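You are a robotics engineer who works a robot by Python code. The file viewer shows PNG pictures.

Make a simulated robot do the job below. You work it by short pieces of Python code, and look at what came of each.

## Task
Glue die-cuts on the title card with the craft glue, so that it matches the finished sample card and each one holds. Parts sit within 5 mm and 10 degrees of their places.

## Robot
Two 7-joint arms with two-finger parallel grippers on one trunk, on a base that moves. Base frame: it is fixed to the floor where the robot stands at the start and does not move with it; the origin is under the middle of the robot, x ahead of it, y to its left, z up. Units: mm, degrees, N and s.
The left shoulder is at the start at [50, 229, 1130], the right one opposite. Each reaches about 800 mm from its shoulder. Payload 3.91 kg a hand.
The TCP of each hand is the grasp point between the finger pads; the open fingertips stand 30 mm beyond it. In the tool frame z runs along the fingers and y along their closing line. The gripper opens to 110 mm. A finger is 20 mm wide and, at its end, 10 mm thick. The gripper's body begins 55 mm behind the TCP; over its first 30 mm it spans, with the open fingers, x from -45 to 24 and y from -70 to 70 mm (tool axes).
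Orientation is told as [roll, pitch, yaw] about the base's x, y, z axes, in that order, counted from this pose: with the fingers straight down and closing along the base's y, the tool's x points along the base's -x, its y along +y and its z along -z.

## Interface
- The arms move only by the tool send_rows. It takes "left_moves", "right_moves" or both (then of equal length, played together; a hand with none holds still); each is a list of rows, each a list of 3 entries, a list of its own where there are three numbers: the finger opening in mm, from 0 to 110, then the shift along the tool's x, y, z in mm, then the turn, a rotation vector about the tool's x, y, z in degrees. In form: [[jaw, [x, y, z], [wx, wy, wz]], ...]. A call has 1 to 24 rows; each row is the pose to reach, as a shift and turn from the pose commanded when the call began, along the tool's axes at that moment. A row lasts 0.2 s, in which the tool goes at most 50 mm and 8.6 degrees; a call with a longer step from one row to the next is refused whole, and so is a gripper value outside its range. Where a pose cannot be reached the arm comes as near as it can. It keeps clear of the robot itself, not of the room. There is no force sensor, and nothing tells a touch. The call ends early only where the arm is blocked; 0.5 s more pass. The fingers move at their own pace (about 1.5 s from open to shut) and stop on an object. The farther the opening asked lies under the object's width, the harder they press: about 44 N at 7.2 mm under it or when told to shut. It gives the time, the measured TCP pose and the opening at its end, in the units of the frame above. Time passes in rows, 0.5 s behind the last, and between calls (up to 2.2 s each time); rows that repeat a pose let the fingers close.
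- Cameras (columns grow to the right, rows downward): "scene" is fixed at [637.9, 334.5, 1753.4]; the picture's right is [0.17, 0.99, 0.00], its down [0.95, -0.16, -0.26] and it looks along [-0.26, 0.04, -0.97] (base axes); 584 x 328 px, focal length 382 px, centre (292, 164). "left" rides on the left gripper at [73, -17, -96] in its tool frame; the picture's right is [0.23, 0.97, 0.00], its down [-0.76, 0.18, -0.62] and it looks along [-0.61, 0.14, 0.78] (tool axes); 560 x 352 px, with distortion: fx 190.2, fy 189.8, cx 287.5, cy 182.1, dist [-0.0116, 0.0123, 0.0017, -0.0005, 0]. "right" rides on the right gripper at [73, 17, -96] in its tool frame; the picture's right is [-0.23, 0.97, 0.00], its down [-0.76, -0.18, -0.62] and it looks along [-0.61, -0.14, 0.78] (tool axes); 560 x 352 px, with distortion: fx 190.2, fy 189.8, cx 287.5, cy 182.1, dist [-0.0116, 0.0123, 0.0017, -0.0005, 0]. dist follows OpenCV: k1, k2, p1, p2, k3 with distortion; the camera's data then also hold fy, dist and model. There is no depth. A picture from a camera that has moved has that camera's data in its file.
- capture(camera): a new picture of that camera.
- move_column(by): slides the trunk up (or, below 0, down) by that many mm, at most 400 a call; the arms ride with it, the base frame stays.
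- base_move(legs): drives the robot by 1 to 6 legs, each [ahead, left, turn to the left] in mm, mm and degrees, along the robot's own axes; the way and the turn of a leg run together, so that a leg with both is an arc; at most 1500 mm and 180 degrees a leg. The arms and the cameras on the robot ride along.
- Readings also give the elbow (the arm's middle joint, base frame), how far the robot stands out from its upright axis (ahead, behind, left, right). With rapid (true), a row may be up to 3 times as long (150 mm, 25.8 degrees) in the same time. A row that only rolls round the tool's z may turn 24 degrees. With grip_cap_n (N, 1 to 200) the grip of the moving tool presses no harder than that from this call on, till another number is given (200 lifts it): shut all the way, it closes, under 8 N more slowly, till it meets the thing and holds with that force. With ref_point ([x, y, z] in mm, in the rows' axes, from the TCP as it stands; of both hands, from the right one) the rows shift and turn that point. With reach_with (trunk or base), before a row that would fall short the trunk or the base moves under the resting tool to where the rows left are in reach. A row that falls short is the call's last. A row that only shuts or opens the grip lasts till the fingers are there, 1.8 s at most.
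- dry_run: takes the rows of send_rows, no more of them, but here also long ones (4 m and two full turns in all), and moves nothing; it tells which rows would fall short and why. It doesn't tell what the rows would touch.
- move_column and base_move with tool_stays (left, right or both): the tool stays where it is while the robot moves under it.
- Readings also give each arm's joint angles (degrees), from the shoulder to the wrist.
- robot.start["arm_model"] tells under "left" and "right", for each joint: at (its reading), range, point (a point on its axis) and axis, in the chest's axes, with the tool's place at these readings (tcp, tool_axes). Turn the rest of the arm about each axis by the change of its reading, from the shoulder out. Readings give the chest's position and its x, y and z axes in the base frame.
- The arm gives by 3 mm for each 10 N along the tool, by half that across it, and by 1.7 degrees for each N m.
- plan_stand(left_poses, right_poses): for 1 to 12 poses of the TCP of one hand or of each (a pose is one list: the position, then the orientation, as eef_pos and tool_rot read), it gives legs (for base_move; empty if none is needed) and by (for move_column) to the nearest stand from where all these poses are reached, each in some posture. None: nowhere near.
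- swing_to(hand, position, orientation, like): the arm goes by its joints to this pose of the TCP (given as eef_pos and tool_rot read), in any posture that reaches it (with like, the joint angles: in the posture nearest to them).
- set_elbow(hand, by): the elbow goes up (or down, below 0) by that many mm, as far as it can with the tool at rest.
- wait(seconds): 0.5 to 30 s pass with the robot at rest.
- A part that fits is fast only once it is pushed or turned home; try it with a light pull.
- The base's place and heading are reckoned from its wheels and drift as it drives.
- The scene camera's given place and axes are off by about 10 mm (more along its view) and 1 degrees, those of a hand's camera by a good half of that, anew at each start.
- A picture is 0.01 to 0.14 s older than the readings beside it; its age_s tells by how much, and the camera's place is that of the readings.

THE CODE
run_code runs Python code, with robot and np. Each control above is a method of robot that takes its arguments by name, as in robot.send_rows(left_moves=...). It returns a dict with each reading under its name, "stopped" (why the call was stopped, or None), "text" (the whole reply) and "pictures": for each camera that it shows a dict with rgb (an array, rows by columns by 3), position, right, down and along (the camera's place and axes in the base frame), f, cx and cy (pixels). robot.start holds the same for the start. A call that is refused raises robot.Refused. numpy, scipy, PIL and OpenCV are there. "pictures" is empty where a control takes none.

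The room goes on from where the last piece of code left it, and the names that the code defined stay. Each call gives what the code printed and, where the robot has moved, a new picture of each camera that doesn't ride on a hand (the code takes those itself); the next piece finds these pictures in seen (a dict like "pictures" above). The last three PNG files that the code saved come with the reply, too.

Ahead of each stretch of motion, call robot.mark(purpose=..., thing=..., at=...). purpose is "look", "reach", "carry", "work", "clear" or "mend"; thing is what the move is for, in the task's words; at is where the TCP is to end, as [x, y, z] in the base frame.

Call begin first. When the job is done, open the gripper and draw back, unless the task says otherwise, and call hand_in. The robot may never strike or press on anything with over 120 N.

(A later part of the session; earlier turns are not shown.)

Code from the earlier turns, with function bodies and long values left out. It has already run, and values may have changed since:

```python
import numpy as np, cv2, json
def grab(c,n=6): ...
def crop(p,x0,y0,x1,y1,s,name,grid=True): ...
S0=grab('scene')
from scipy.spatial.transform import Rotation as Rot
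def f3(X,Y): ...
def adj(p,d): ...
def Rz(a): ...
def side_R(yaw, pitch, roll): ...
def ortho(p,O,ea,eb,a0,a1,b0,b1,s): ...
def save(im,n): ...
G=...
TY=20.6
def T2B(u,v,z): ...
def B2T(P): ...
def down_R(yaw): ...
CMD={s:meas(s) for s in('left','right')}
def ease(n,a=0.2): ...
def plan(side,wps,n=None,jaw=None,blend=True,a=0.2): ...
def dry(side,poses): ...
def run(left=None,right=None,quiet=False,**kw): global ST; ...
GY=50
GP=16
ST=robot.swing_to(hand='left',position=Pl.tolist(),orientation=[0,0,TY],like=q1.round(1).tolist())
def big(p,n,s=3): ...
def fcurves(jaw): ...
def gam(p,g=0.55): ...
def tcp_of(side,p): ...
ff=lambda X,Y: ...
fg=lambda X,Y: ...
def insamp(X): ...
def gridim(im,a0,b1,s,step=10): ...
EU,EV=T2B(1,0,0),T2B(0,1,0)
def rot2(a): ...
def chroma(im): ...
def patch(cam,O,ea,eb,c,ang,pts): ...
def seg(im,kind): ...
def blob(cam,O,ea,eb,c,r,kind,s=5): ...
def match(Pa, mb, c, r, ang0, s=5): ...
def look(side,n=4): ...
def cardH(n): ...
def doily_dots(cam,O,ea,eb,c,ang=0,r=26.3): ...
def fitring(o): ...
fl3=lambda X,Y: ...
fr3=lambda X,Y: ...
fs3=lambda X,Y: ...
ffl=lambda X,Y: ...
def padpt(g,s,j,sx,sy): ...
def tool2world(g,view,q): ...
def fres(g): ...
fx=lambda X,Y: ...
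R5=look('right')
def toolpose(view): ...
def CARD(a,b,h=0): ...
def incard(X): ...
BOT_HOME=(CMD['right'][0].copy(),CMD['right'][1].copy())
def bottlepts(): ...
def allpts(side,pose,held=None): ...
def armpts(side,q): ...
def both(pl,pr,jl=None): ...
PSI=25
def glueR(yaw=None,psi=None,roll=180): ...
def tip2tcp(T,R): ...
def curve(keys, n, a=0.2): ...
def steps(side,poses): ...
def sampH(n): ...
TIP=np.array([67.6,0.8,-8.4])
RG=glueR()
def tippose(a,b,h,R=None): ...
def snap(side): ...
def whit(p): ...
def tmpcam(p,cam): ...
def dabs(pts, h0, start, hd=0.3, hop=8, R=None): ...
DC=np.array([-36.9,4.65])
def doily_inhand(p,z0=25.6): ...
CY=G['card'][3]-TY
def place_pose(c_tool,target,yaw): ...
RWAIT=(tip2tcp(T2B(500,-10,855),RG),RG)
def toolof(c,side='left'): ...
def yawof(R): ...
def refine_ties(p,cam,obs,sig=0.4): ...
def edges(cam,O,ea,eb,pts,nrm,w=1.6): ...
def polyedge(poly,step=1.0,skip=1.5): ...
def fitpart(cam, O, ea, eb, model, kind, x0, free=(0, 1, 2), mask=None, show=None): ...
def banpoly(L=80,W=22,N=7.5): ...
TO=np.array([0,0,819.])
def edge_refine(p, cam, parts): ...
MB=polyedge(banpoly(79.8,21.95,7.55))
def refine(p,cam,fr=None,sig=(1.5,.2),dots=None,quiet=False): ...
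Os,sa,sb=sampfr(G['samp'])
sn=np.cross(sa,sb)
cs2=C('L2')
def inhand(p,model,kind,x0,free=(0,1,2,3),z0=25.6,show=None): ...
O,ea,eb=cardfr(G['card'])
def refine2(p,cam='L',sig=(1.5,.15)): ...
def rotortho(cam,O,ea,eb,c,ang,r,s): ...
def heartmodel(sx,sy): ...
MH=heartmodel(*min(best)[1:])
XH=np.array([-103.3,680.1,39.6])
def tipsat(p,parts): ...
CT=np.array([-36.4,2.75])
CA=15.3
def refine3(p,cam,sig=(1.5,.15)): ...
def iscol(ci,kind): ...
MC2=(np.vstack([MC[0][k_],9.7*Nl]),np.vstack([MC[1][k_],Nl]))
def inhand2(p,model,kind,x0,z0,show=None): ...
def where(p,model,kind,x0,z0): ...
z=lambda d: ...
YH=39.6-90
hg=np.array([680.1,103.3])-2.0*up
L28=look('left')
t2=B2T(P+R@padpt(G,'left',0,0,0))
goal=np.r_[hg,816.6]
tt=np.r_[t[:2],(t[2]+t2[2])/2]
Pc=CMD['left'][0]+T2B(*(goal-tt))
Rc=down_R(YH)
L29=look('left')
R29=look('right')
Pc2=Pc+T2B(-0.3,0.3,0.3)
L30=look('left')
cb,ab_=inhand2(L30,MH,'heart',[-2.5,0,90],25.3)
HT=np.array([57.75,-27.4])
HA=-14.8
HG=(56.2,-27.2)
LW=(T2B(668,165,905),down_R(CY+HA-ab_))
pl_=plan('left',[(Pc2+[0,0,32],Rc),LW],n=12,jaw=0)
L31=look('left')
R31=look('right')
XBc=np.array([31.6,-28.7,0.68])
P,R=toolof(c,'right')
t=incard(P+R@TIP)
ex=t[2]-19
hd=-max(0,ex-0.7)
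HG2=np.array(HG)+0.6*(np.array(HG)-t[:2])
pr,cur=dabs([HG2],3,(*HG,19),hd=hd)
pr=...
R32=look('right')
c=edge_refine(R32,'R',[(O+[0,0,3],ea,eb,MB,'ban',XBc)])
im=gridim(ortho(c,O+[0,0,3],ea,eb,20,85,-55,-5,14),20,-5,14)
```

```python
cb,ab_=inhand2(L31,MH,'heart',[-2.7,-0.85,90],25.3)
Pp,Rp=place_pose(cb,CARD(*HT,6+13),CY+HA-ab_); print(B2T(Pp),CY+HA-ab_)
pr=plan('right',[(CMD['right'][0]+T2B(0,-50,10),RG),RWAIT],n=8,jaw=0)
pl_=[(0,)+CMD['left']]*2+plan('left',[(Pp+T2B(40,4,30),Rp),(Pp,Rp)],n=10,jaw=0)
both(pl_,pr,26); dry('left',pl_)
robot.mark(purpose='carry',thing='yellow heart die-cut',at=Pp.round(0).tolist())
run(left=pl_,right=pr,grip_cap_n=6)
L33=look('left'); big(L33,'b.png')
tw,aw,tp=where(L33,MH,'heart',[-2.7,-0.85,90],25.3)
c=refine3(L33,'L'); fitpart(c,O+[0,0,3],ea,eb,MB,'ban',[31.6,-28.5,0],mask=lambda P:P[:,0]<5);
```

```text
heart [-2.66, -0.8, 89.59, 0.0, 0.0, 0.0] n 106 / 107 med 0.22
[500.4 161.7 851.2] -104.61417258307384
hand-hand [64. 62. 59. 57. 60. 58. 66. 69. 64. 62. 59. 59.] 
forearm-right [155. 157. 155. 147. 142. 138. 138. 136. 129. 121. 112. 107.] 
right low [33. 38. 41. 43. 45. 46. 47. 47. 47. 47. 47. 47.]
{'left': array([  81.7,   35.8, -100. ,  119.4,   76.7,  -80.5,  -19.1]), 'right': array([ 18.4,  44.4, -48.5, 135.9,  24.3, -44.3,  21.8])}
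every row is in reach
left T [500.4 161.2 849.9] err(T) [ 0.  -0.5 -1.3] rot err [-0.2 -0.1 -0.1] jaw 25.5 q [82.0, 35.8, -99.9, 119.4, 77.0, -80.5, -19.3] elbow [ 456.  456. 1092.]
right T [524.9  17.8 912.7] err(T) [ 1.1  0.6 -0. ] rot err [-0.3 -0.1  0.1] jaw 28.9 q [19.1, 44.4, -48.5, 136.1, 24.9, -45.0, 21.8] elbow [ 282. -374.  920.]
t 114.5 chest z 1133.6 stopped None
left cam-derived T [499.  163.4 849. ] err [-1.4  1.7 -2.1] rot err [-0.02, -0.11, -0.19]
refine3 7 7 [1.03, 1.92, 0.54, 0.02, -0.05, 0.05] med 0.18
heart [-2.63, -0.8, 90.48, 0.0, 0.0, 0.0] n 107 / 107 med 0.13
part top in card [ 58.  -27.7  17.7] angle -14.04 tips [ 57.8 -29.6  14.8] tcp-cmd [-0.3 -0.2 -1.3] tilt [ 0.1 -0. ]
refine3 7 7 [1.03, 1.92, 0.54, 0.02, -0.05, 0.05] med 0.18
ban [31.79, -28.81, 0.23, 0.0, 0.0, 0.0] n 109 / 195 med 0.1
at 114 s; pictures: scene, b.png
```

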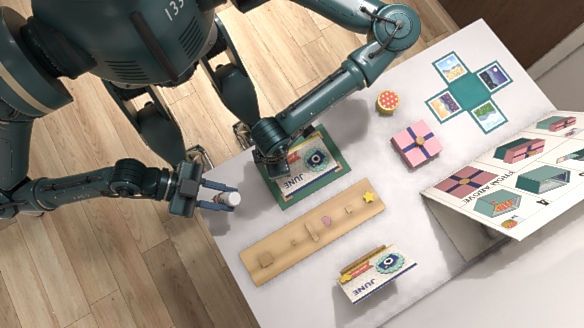

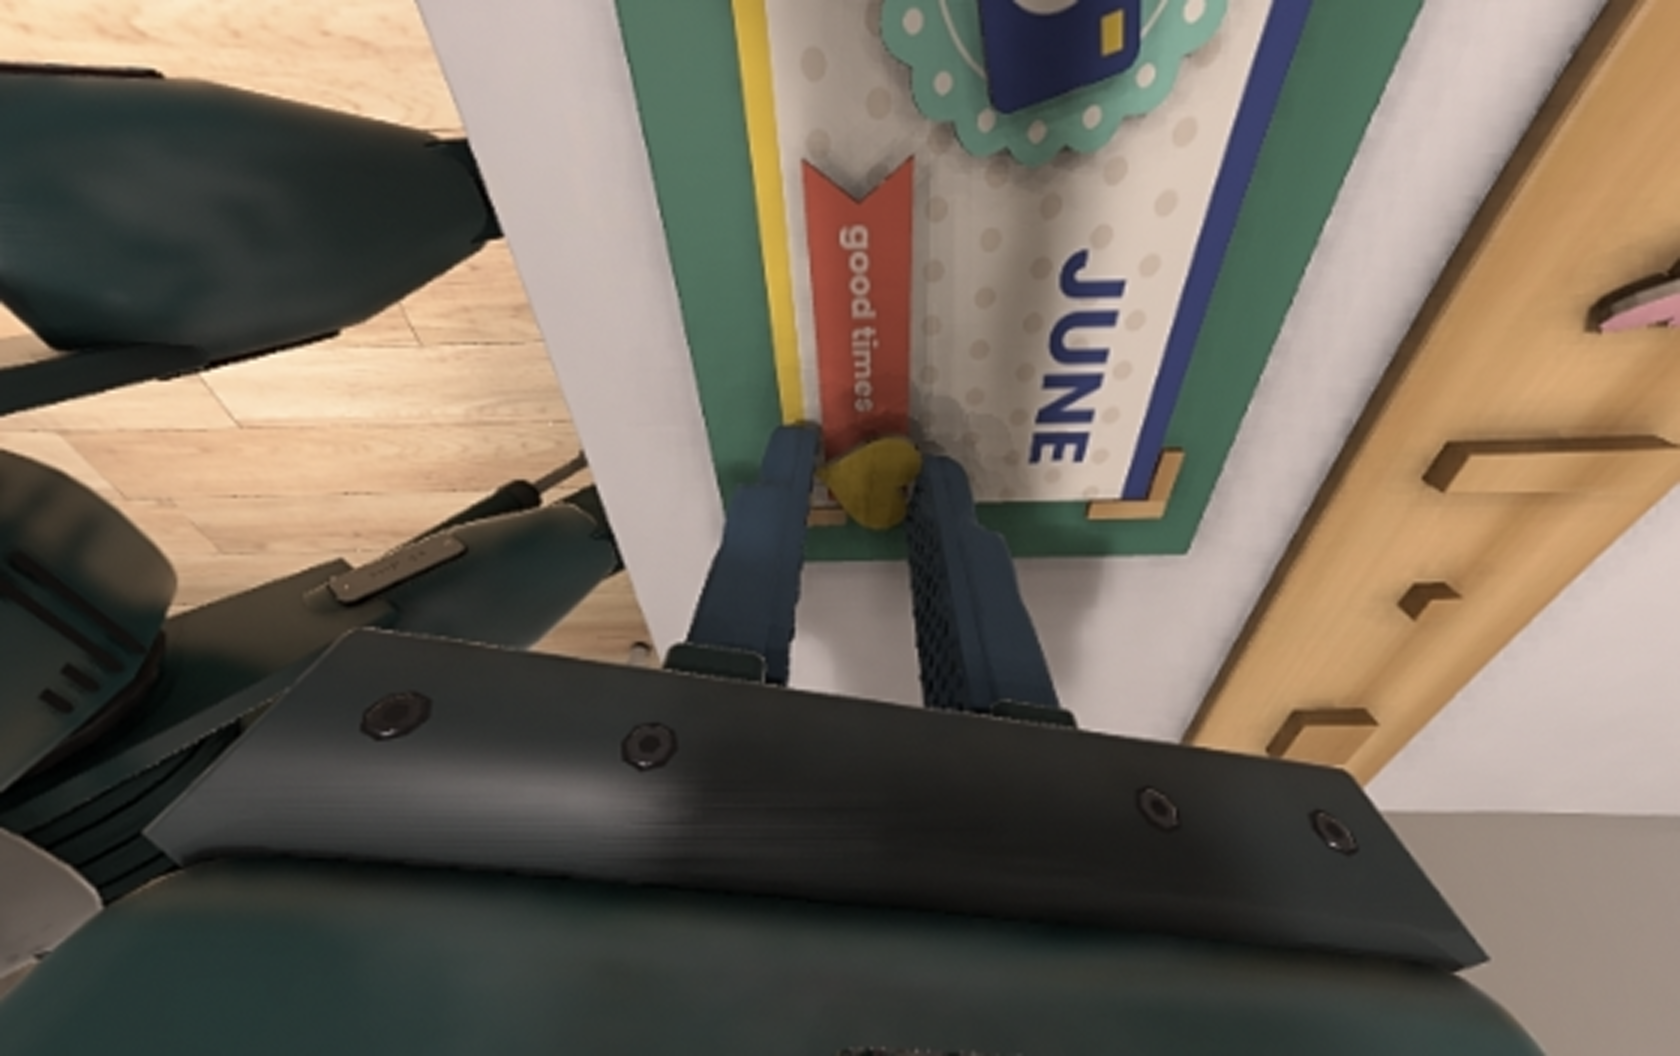

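```python
Rp=Rz(0.6*(HA-aw))@Rp
Pm=CMD['left'][0]+(HT[0]-tw[0])*ea+(HT[1]-tw[1])*eb; dz=tp[2]-3.7
robot.mark(purpose='carry',thing='yellow heart die-cut',at=(Pm-[0,0,dz]).round(0).tolist())
run(left=[(0,Pm-[0,0,dz*f],Rp) for f in(.25,.6,.85,1,1)])
L34=look('left'); tw,aw,tp=where(L34,MH,'heart',[-2.7,-0.85,90],25.3); R34=look('right')
crop(gam(R34,.7),335,0,450,95,10,'b.png'); crop(gam(L34,.8),220,80,380,220,7,'a.png')
```

```text
left T [501.4 162.6 841.4] err(T) [0.6 0.6 1.3] rot err [ 0.  -0.1  0.3] jaw 25.5 q [80.7, 35.5, -101.4, 118.3, 75.1, -78.9, -19.5] elbow [ 459.  454. 1092.]
t 115.7 chest z 1139.2 stopped None
left cam-derived T [498.1 163.8 841. ] err [-2.6  1.8  0.9] rot err [0.02, -0.14, 0.25]
refine3 7 7 [1.96, 0.42, 2.11, 0.01, -0.03, -0.0] med 0.15
heart [-2.63, -0.69, 90.38, 0.0, 0.0, 0.0] n 107 / 107 med 0.1
part top in card [ 57.5 -27.7   7.5] angle -14.2 tips [ 57.2 -29.6   4.6] tcp-cmd [-0.6  0.1 -0.4] tilt [ 0.2 -0. ]
right cam-derived T [525.8  16.8 911.8] err [ 1.9 -0.4 -0.9] rot err [-0.19, -0.26, 0.15]
at 116 s; pictures: scene, b.png, a.png
```

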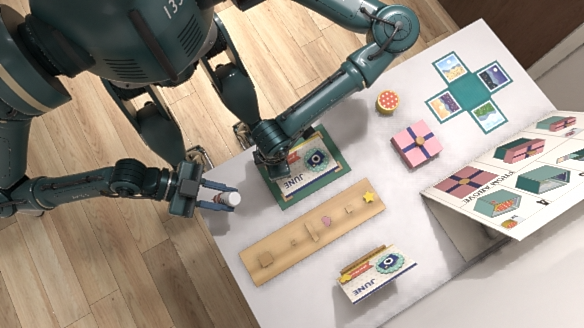

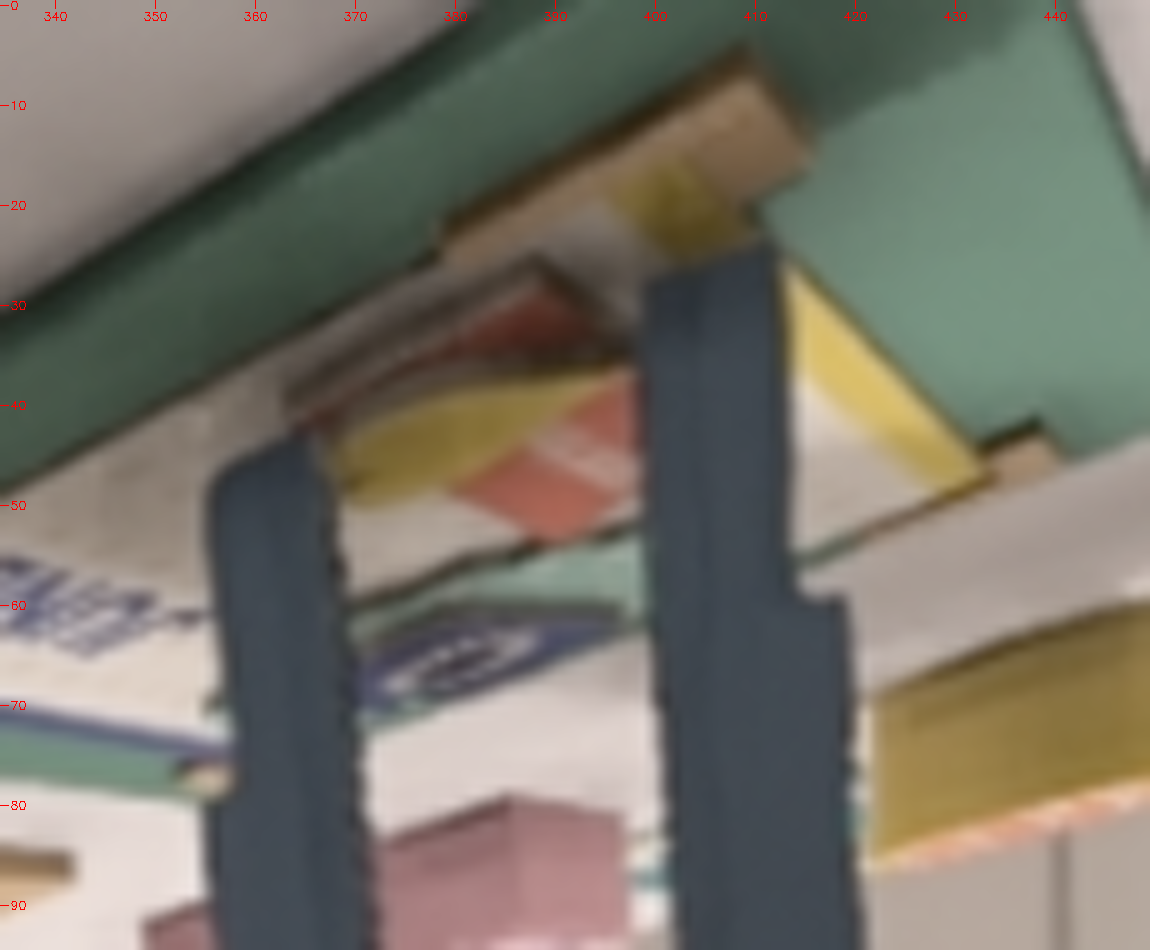

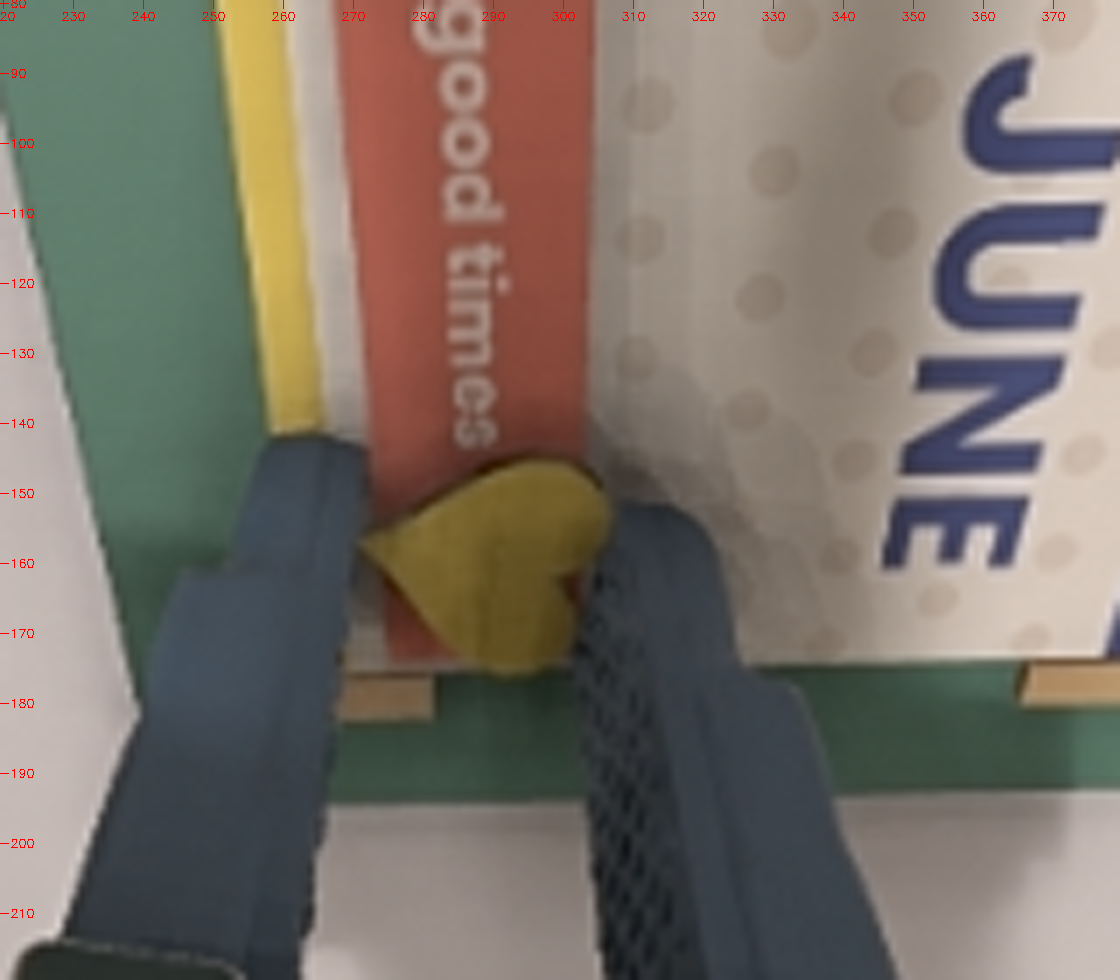

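```python
P0=CMD['left'][0].copy(); z=lambda d,s=0:P0+[0,0,d]+s*(0.5*ea+1.9*eb)
robot.mark(purpose='work',thing='yellow heart die-cut',at=z(-0.3,1).round(0).tolist())
rows=[(36,z(0),Rp),(36,z(0.5),Rp),(36,z(5),Rp),(36,z(10,.5),Rp),(36,z(11,1),Rp),(2,z(11,1),Rp),(2,z(8,1),Rp),(2,z(5,1),Rp),(2,z(2,1),Rp),(2,z(-0.2,1),Rp)]+[(2,z(-0.2,1),Rp)]*14
run(left=rows,grip_cap_n=20)
L35=look('left'); R35=look('right')
c=refine3(L35,'L'); P,R=toolof(c); print('tips',incard(P+R@padpt(G,'left',0,0,0)),'tcp-cmd',B2T(P-CMD['left'][0]))
crop(gam(R35,.7),335,0,450,95,10,'b.png'); crop(gam(L35,.8),220,80,380,220,7,'a.png')
```

```text
left T [502.8 161.8 843.2] err(T) [0.1 0.3 3.3] rot err [ 0.1 -0.2 -0.3] jaw 0.0 q [80.8, 35.4, -101.0, 118.1, 75.3, -79.2, -20.2] elbow [ 459.  452. 1092.]
t 122.6 chest z 1139.1 stopped None
left cam-derived T [501.1 162.4 842.4] err [-1.5  1.   2.6] rot err [0.11, -0.23, -0.3]
right cam-derived T [525.4  16.7 912.3] err [ 1.6 -0.5 -0.4] rot err [-0.17, -0.26, 0.16]
refine3 7 7 [1.24, 0.44, 0.68, 0.21, -0.02, 0.01] med 0.13
tips [ 58.1 -27.3   7.4] tcp-cmd [-0.3 -0.2  2.6]
at 123 s; pictures: scene, b.png, a.png
```

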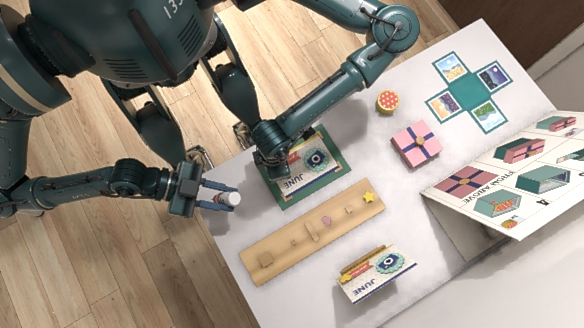

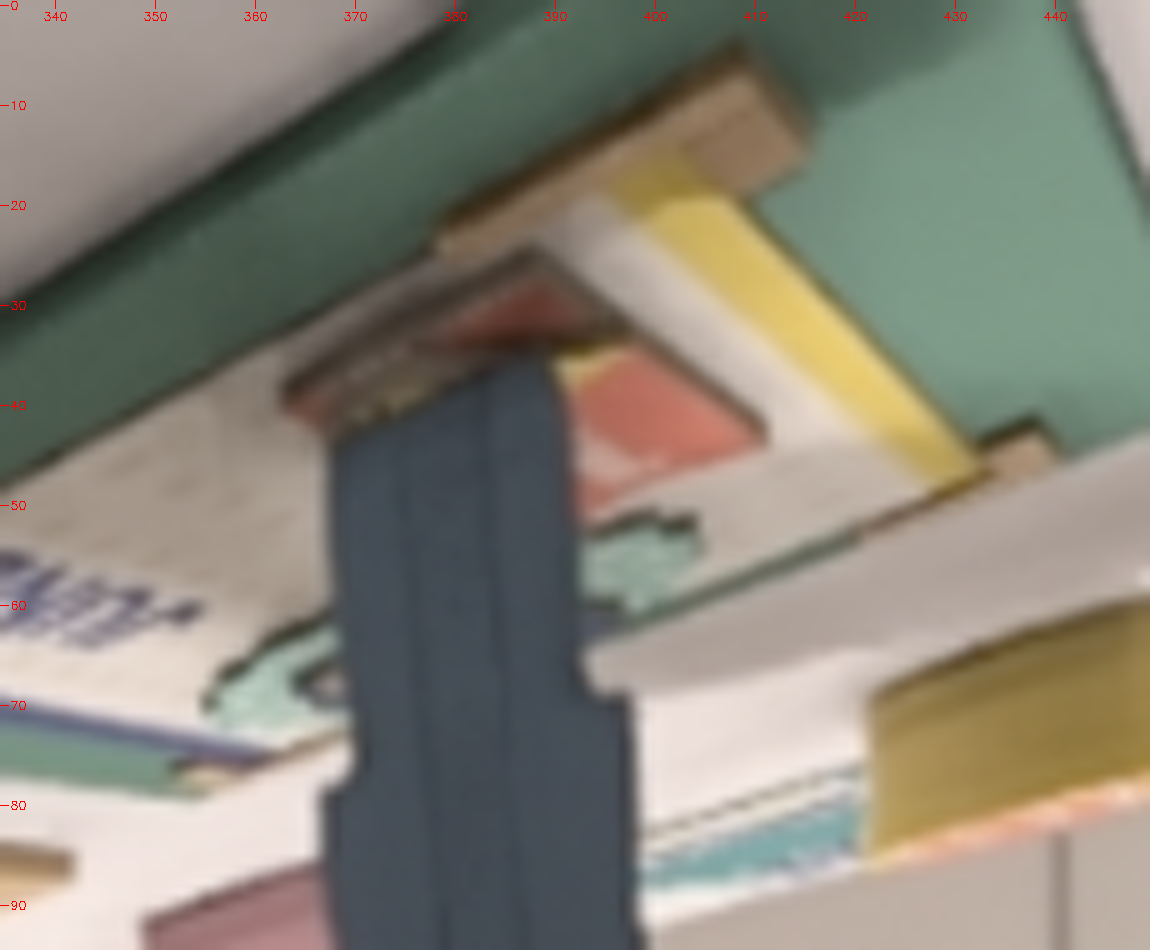

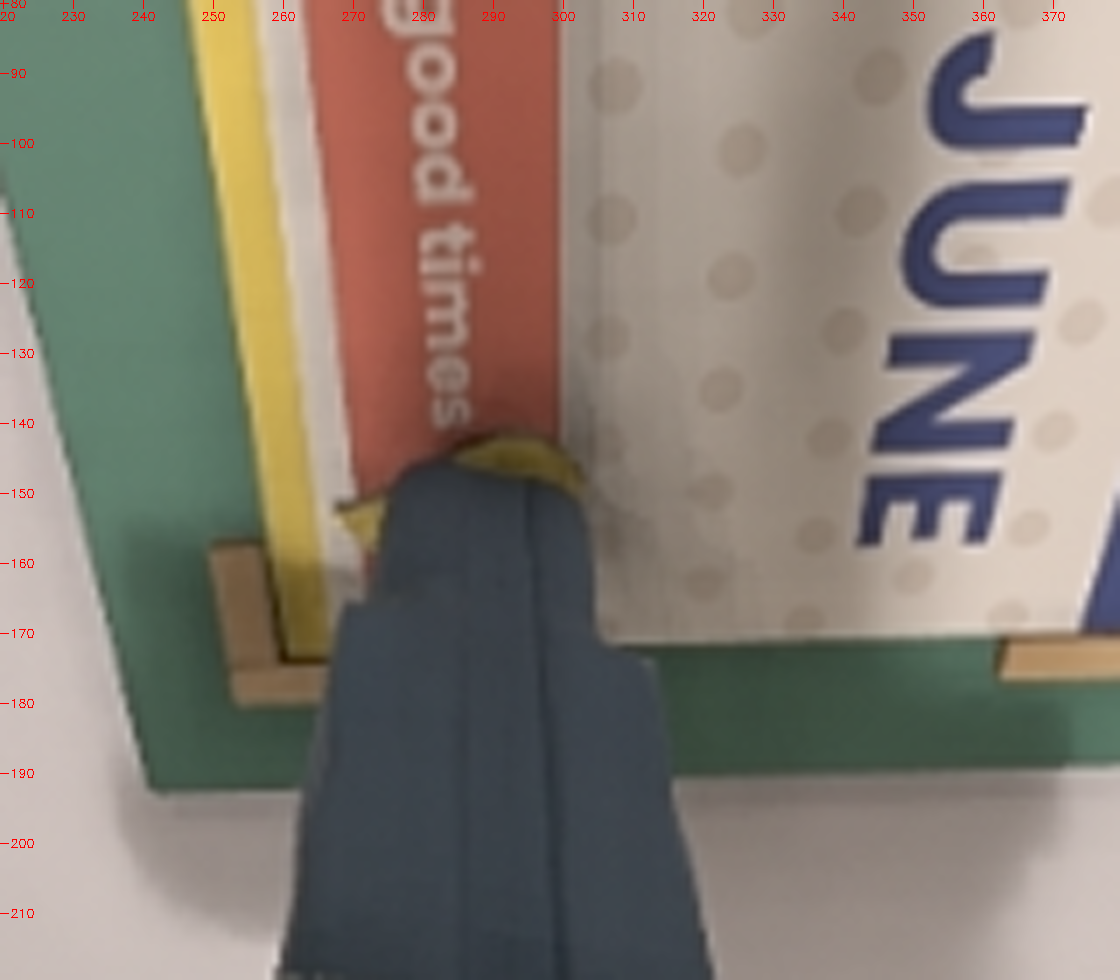

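```python
LEND=(T2B(535,290,955),down_R(-50))
pl_=plan('left',[(CMD['left'][0]+[0,0,30],Rp),LEND],n=14,jaw=110)
for i in range(2): pl_[i]=(2,)+pl_[i][1:]
from scipy.interpolate import PchipInterpolator
Pn=CMD['right'][0]; Ph_=BOT_HOME[0]+[0,0,14]
f=PchipInterpolator([0,0.5,0.8,1],[np.r_[Pn,PSI,180],np.r_[Pn*.5+Ph_*.5+[0,0,22],20,88],np.r_[Ph_+[0,0,24],17,30],np.r_[Ph_,GP,0]])
pr=[]
for s in ease(24,0.08):
    x_=f(s); pr.append((0,x_[:3],side_R(TY+GY,x_[3],x_[4])))
steps('right',pr); both(pl_,pr,110); dry('right',pr); print(np.degrees(Rot.from_matrix(pr[-1][2].T@BOT_HOME[1]).magnitude()))
```

```text
max step 5.3 8.8
hand-hand [ 58.  60.  61.  70.  83.  96. 108. 119. 133. 145. 154. 165. 176. 185. 186. 186. 187. 188. 190. 190. 191. 193. 195. 196.] 
forearm-right [108. 121. 133. 145. 158. 170. 183. 196. 205. 217. 231. 248. 263. 275. 280. 281. 282. 286. 291. 297. 297. 296. 295. 295.] 
right low [47. 48. 50. 52. 55. 57. 58. 54. 51. 50. 50. 49. 44. 39. 35. 31. 29. 29. 28. 23. 18. 14. 10.  8.]
{'left': array([ 91.9,  58.7, -91.1, 120.3,  91.1, -90. ,  11.9]), 'right': array([ 45.9,  51.8, -94.9, 124.6, -39.8, -29. , -88.2])}
every row is in reach
5.772300191132128e-15
at 123 s; pictures: scene
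```

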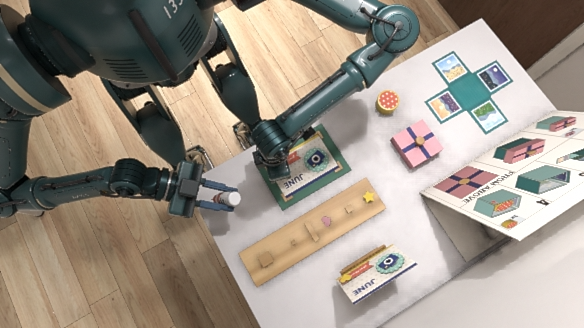

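```python
pr=[]
for s in ease(24,0.09):
    x_=f(s); pr.append((0,x_[:3],side_R(TY+GY,x_[3],180*(1-s))))
steps('right',pr); both(pl_,pr,110)
robot.mark(purpose='carry',thing='craft glue',at=BOT_HOME[0].round(0).tolist())
run(left=pl_,right=pr,grip_cap_n=8)
L36=look('left'); R36=look('right'); big(L36,'a.png'); big(R36,'b.png')
c=refine3(R36,'R'); P,R=toolof(c,'right'); c0=refine(R5,'R'); P0_,R0__=toolof(c0,'right'); print('vs pick-up pose',B2T(P-P0_),np.degrees(Rot.from_matrix(R@R0__.T).as_rotvec()))
d=np.abs(R36['rgbf']-R5['rgbf']); save(np.hstack([cv2.resize(p['rgb'][60:230,215:330],None,fx=5,fy=5,interpolation=cv2.INTER_CUBIC) for p in(R5,R36)]),'c.png')
```

```text
max step 5.4 7.9
hand-hand [ 58.  61.  62.  70.  83.  96. 108. 120. 133. 145. 154. 165. 176. 184. 186. 186. 187. 188. 190. 191. 192. 193. 195. 196.] 
forearm-right [108. 121. 133. 145. 158. 170. 183. 196. 206. 217. 231. 248. 263. 274. 279. 282. 283. 285. 289. 295. 301. 298. 296. 295.] 
right low [47. 48. 49. 52. 54. 57. 58. 54. 51. 50. 49. 50. 44. 39. 34. 30. 27. 25. 25. 23. 18. 13. 10.  8.]
{'left': array([ 91.9,  58.7, -91.1, 120.3,  91.1, -90. ,  11.9]), 'right': array([ 45.9,  51.8, -94.9, 124.6, -39.8, -29. , -88.3])}
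left T [534.3 291.7 955.7] err(T) [-0.7  1.7  0.7] rot err [ 0.2 -0.  -0.1] jaw 109.9 q [91.6, 58.9, -90.4, 120.5, 91.2, -90.6, 11.8] elbow [ 374.  546. 1144.]
right T [523.4  22.  849.9] err(T) [ 1.8  0.9 -0.9] rot err [ 0.  -0.3  0. ] jaw 28.9 q [45.5, 51.5, -94.2, 124.4, -39.1, -28.9, -89.3] elbow [ 342. -398.  992.]
t 127.8 chest z 1138.1 stopped None
left cam-derived T [532.7 289.5 954.4] err [-2.3 -0.5 -0.6] rot err [0.2, 0.26, -0.11]
right cam-derived T [522.9  23.3 850.3] err [ 1.3  2.2 -0.5] rot err [-0.1, -0.29, -0.01]
refine3 15 9 [0.42, -0.77, 0.34, -0.13, -0.02, -0.04] med 0.09
refine 61 [-0.21, 0.02, -0.42, 0.02, -0.01, -0.01] rms 0.11
vs pick-up pose [ 0.7  1.4 13.6] [-0.  -0.3 -0.1]
at 128 s; pictures: scene, a.png, b.png, c.png
```

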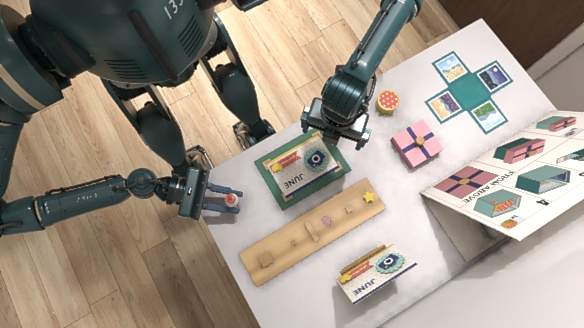

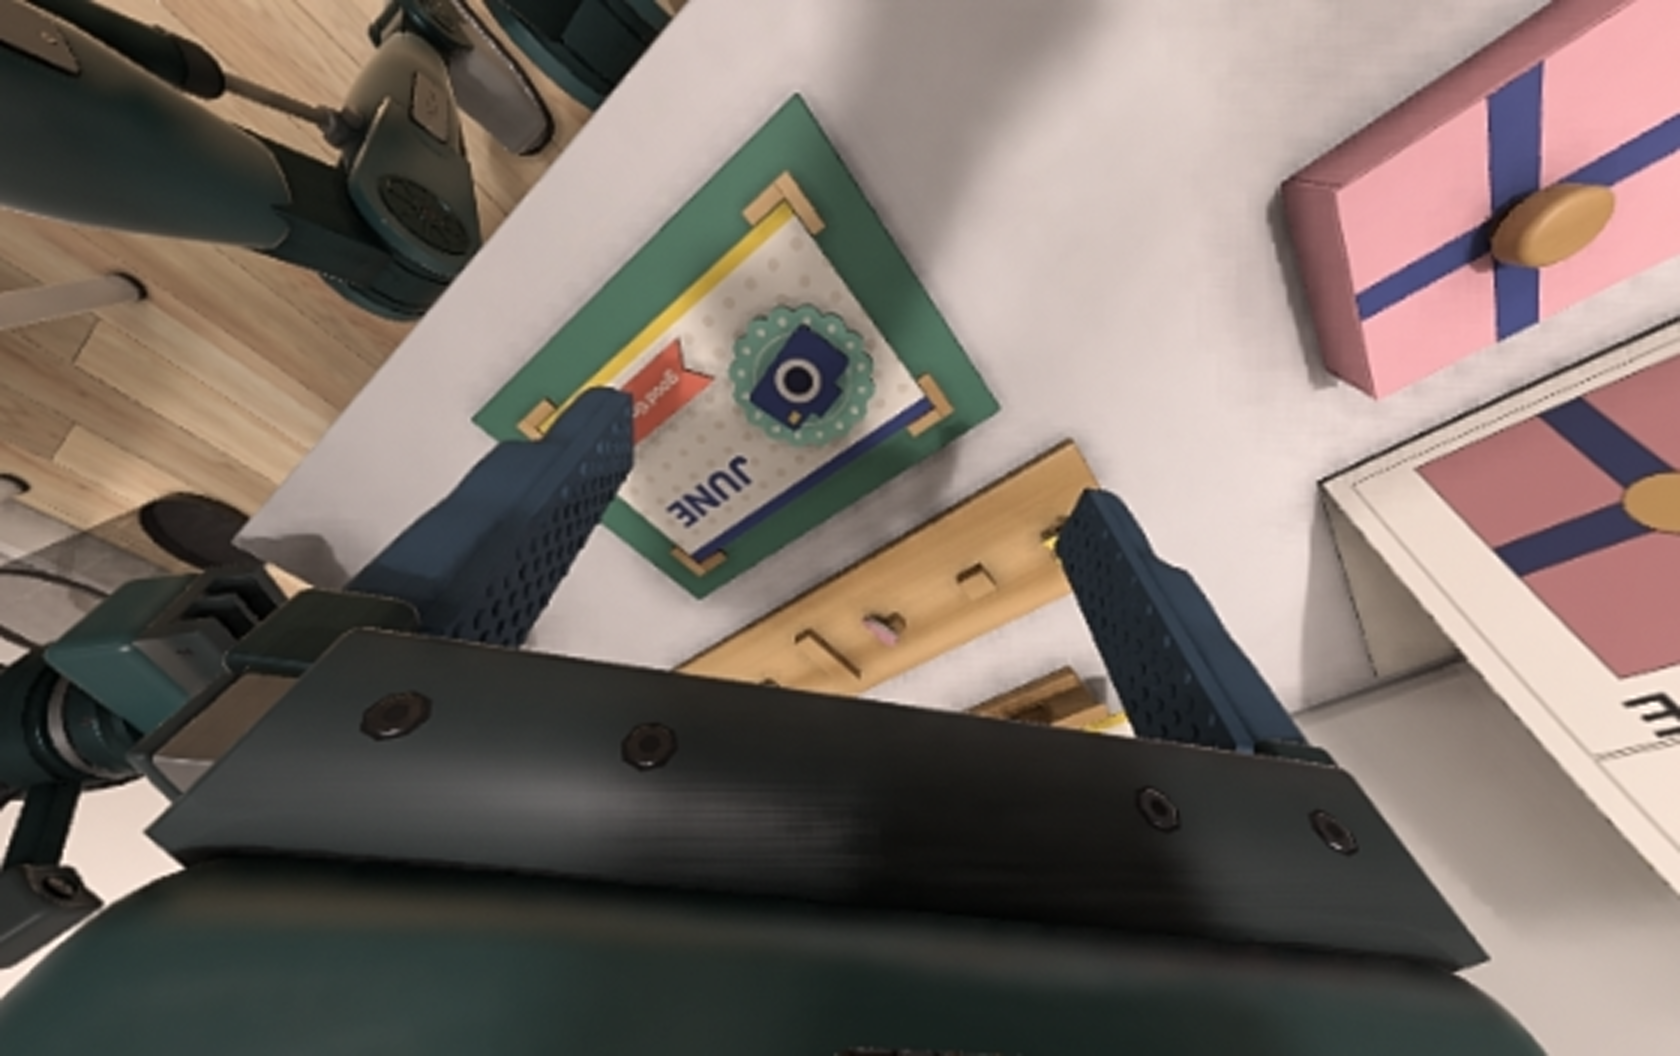

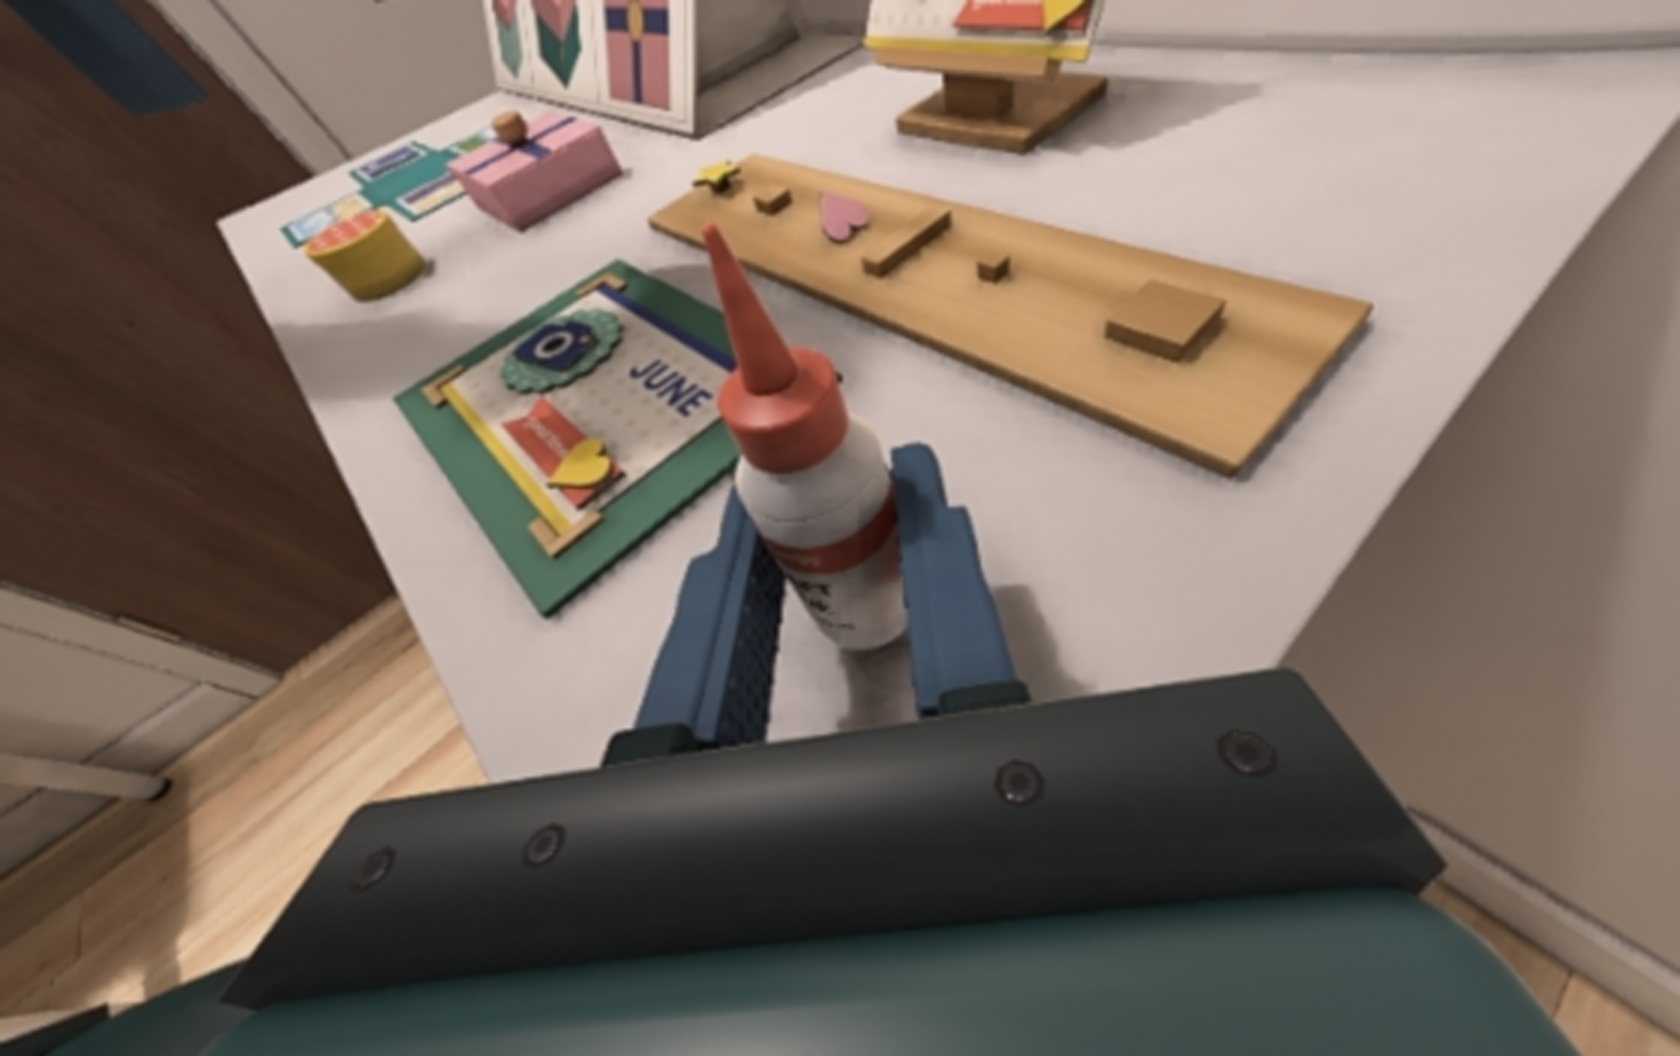

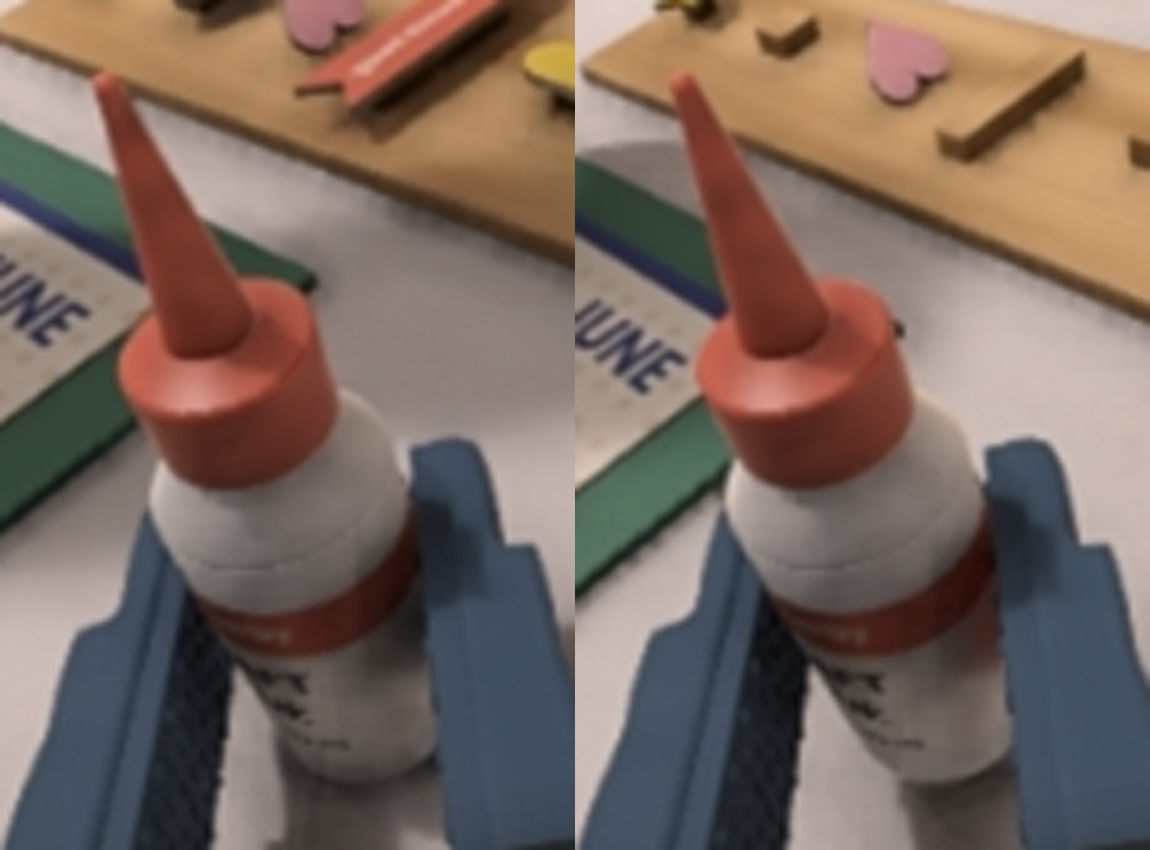

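```python
Pn=CMD['right'][0].copy(); Rh=BOT_HOME[1]; Pdn=Pn+T2B(-0.5,-1.0,-14.1)
robot.mark(purpose='carry',thing='craft glue',at=Pdn.round(0).tolist())
run(right=[(0,Pn+(Pdn-Pn)*f_,Rh) for f_ in(.25,.6,.85,1,1)])
R37=look('right'); c=refine3(R37,'R'); P,R=toolof(c,'right'); dd=B2T(P-P0_); print('vs pick-up pose',dd)
assert dd[2]<1.2
back=Pdn-95*Rh[:,2]+[0,0,25]
robot.mark(purpose='clear',thing='craft glue',at=back.round(0).tolist())
mv=plan('right',[(Pdn-45*Rh[:,2]+[0,0,5],Rh),(back,Rh)],n=8,jaw=90)
run(right=[(60,Pdn,Rh)]*2+mv)
R38=look('right'); L38=look('left'); S38=grab('scene',4); big(R38,'b.png')
cl=refine3(L38,'L'); cr=refine3(R38,'R')
print('doily (sample -36.9 4.65 0)',fitring(doily_dots(cl,O+[0,0,3],ea,eb,DC)))
print('sample: banner 31.5 -28.2 0 | camera -36.4 2.75 15.3 | heart 57.75 -27.4 -14.8')
for cam in(cl,cr):
    fitpart(cam,O+[0,0,3],ea,eb,MB,'ban',[31.6,-28.5,0],mask=lambda P:P[:,0]<(-8 if cam is cl else 10))
    fitpart(cam,O+[0,0,6],ea,eb,MC2,'cam',[*CT,CA])
fitpart(cr,O+[0,0,6],ea,eb,MH,'heart',[*HT,HA]); fitpart(refine3(R37,'R'),O+[0,0,6],ea,eb,MH,'heart',[*HT,HA])
cs=adj(S38,G['he']['S'])
save(np.vstack([np.hstack([ortho(cs2,Os+3*sn,sa,sb,-80,80,-55,55,5),ortho(cs,O+[0,0,3],ea,eb,-80,80,-55,55,5)]),np.hstack([ortho(cl,O+[0,0,3],ea,eb,-80,80,-55,55,5),ortho(cr,O+[0,0,4],ea,eb,-80,80,-55,55,5)])]),'a.png')
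save(np.vstack([cv2.resize(p['rgb'][10:328,180:540],None,fx=2.4,fy=2.4,interpolation=cv2.INTER_CUBIC) for p in(S0,S38)]),'c.png')
```

```text
right T [521.6  19.8 836.3] err(T) [ 0.6 -0.2 -0.4] rot err [ 0.1 -0.1  0. ] jaw 28.9 q [42.6, 51.0, -93.0, 122.3, -42.9, -27.7, -87.2] elbow [ 336. -396.  981.]
t 128.8 chest z 1138.1 stopped None
right cam-derived T [522.1  22.1 837.9] err [1.  2.  1.2] rot err [0.02, -0.14, 0.02]
refine3 14 9 [0.13, 0.09, 1.26, -0.07, -0.08, -0.05] med 0.06
vs pick-up pose [-0.5  0.3 -0. ]
right T [465.1 -49.7 887. ] err(T) [ 2.8  0.2 -0.9] rot err [-0.  -0.1  0. ] jaw 89.8 q [37.5, 72.2, -89.9, 139.1, -51.4, -24.1, -81.3] elbow [ 261. -456. 1049.]
t 132.0 chest z 1138.1 stopped None
right cam-derived T [465.1 -49.2 887.8] err [ 2.7  0.7 -0.1] rot err [-0.06, -0.12, -0.02]
left cam-derived T [532.7 289.5 954.4] err [-2.3 -0.5 -0.6] rot err [0.19, 0.25, -0.11]
refine3 15 16 [0.77, 1.62, 1.0, 0.06, -0.15, 0.03] med 0.06
refine3 13 4 [-0.16, -1.04, 0.37, -0.05, -0.02, -0.01] med 0.1
doily (sample -36.9 4.65 0) (array([-37.3,   5.6,   0.1,  26.2]), np.float64(0.09132781885362862), 16)
sample: banner 31.5 -28.2 0 | camera -36.4 2.75 15.3 | heart 57.75 -27.4 -14.8
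ban [30.82, -28.69, 0.39, 0.0, 0.0, 0.0] n 75 / 195 med 0.11
cam [-36.9, 3.5, 15.46, 0.0, 0.0, 0.0] n 117 / 123 med 0.07
ban [31.07, -28.84, -0.01, 0.0, 0.0, 0.0] n 92 / 195 med 0.13
cam [-35.85, 3.18, 17.74, 0.0, 0.0, 0.0] n 63 / 123 med 0.09
heart [55.86, -27.16, -15.53, 0.0, 0.0, 0.0] n 88 / 107 med 0.07
refine3 14 9 [0.13, 0.09, 1.26, -0.07, -0.08, -0.05] med 0.06
heart [55.76, -27.66, -12.82, 0.0, 0.0, 0.0] n 106 / 107 med 0.08
at 132 s; pictures: scene, b.png, a.png, c.png
```

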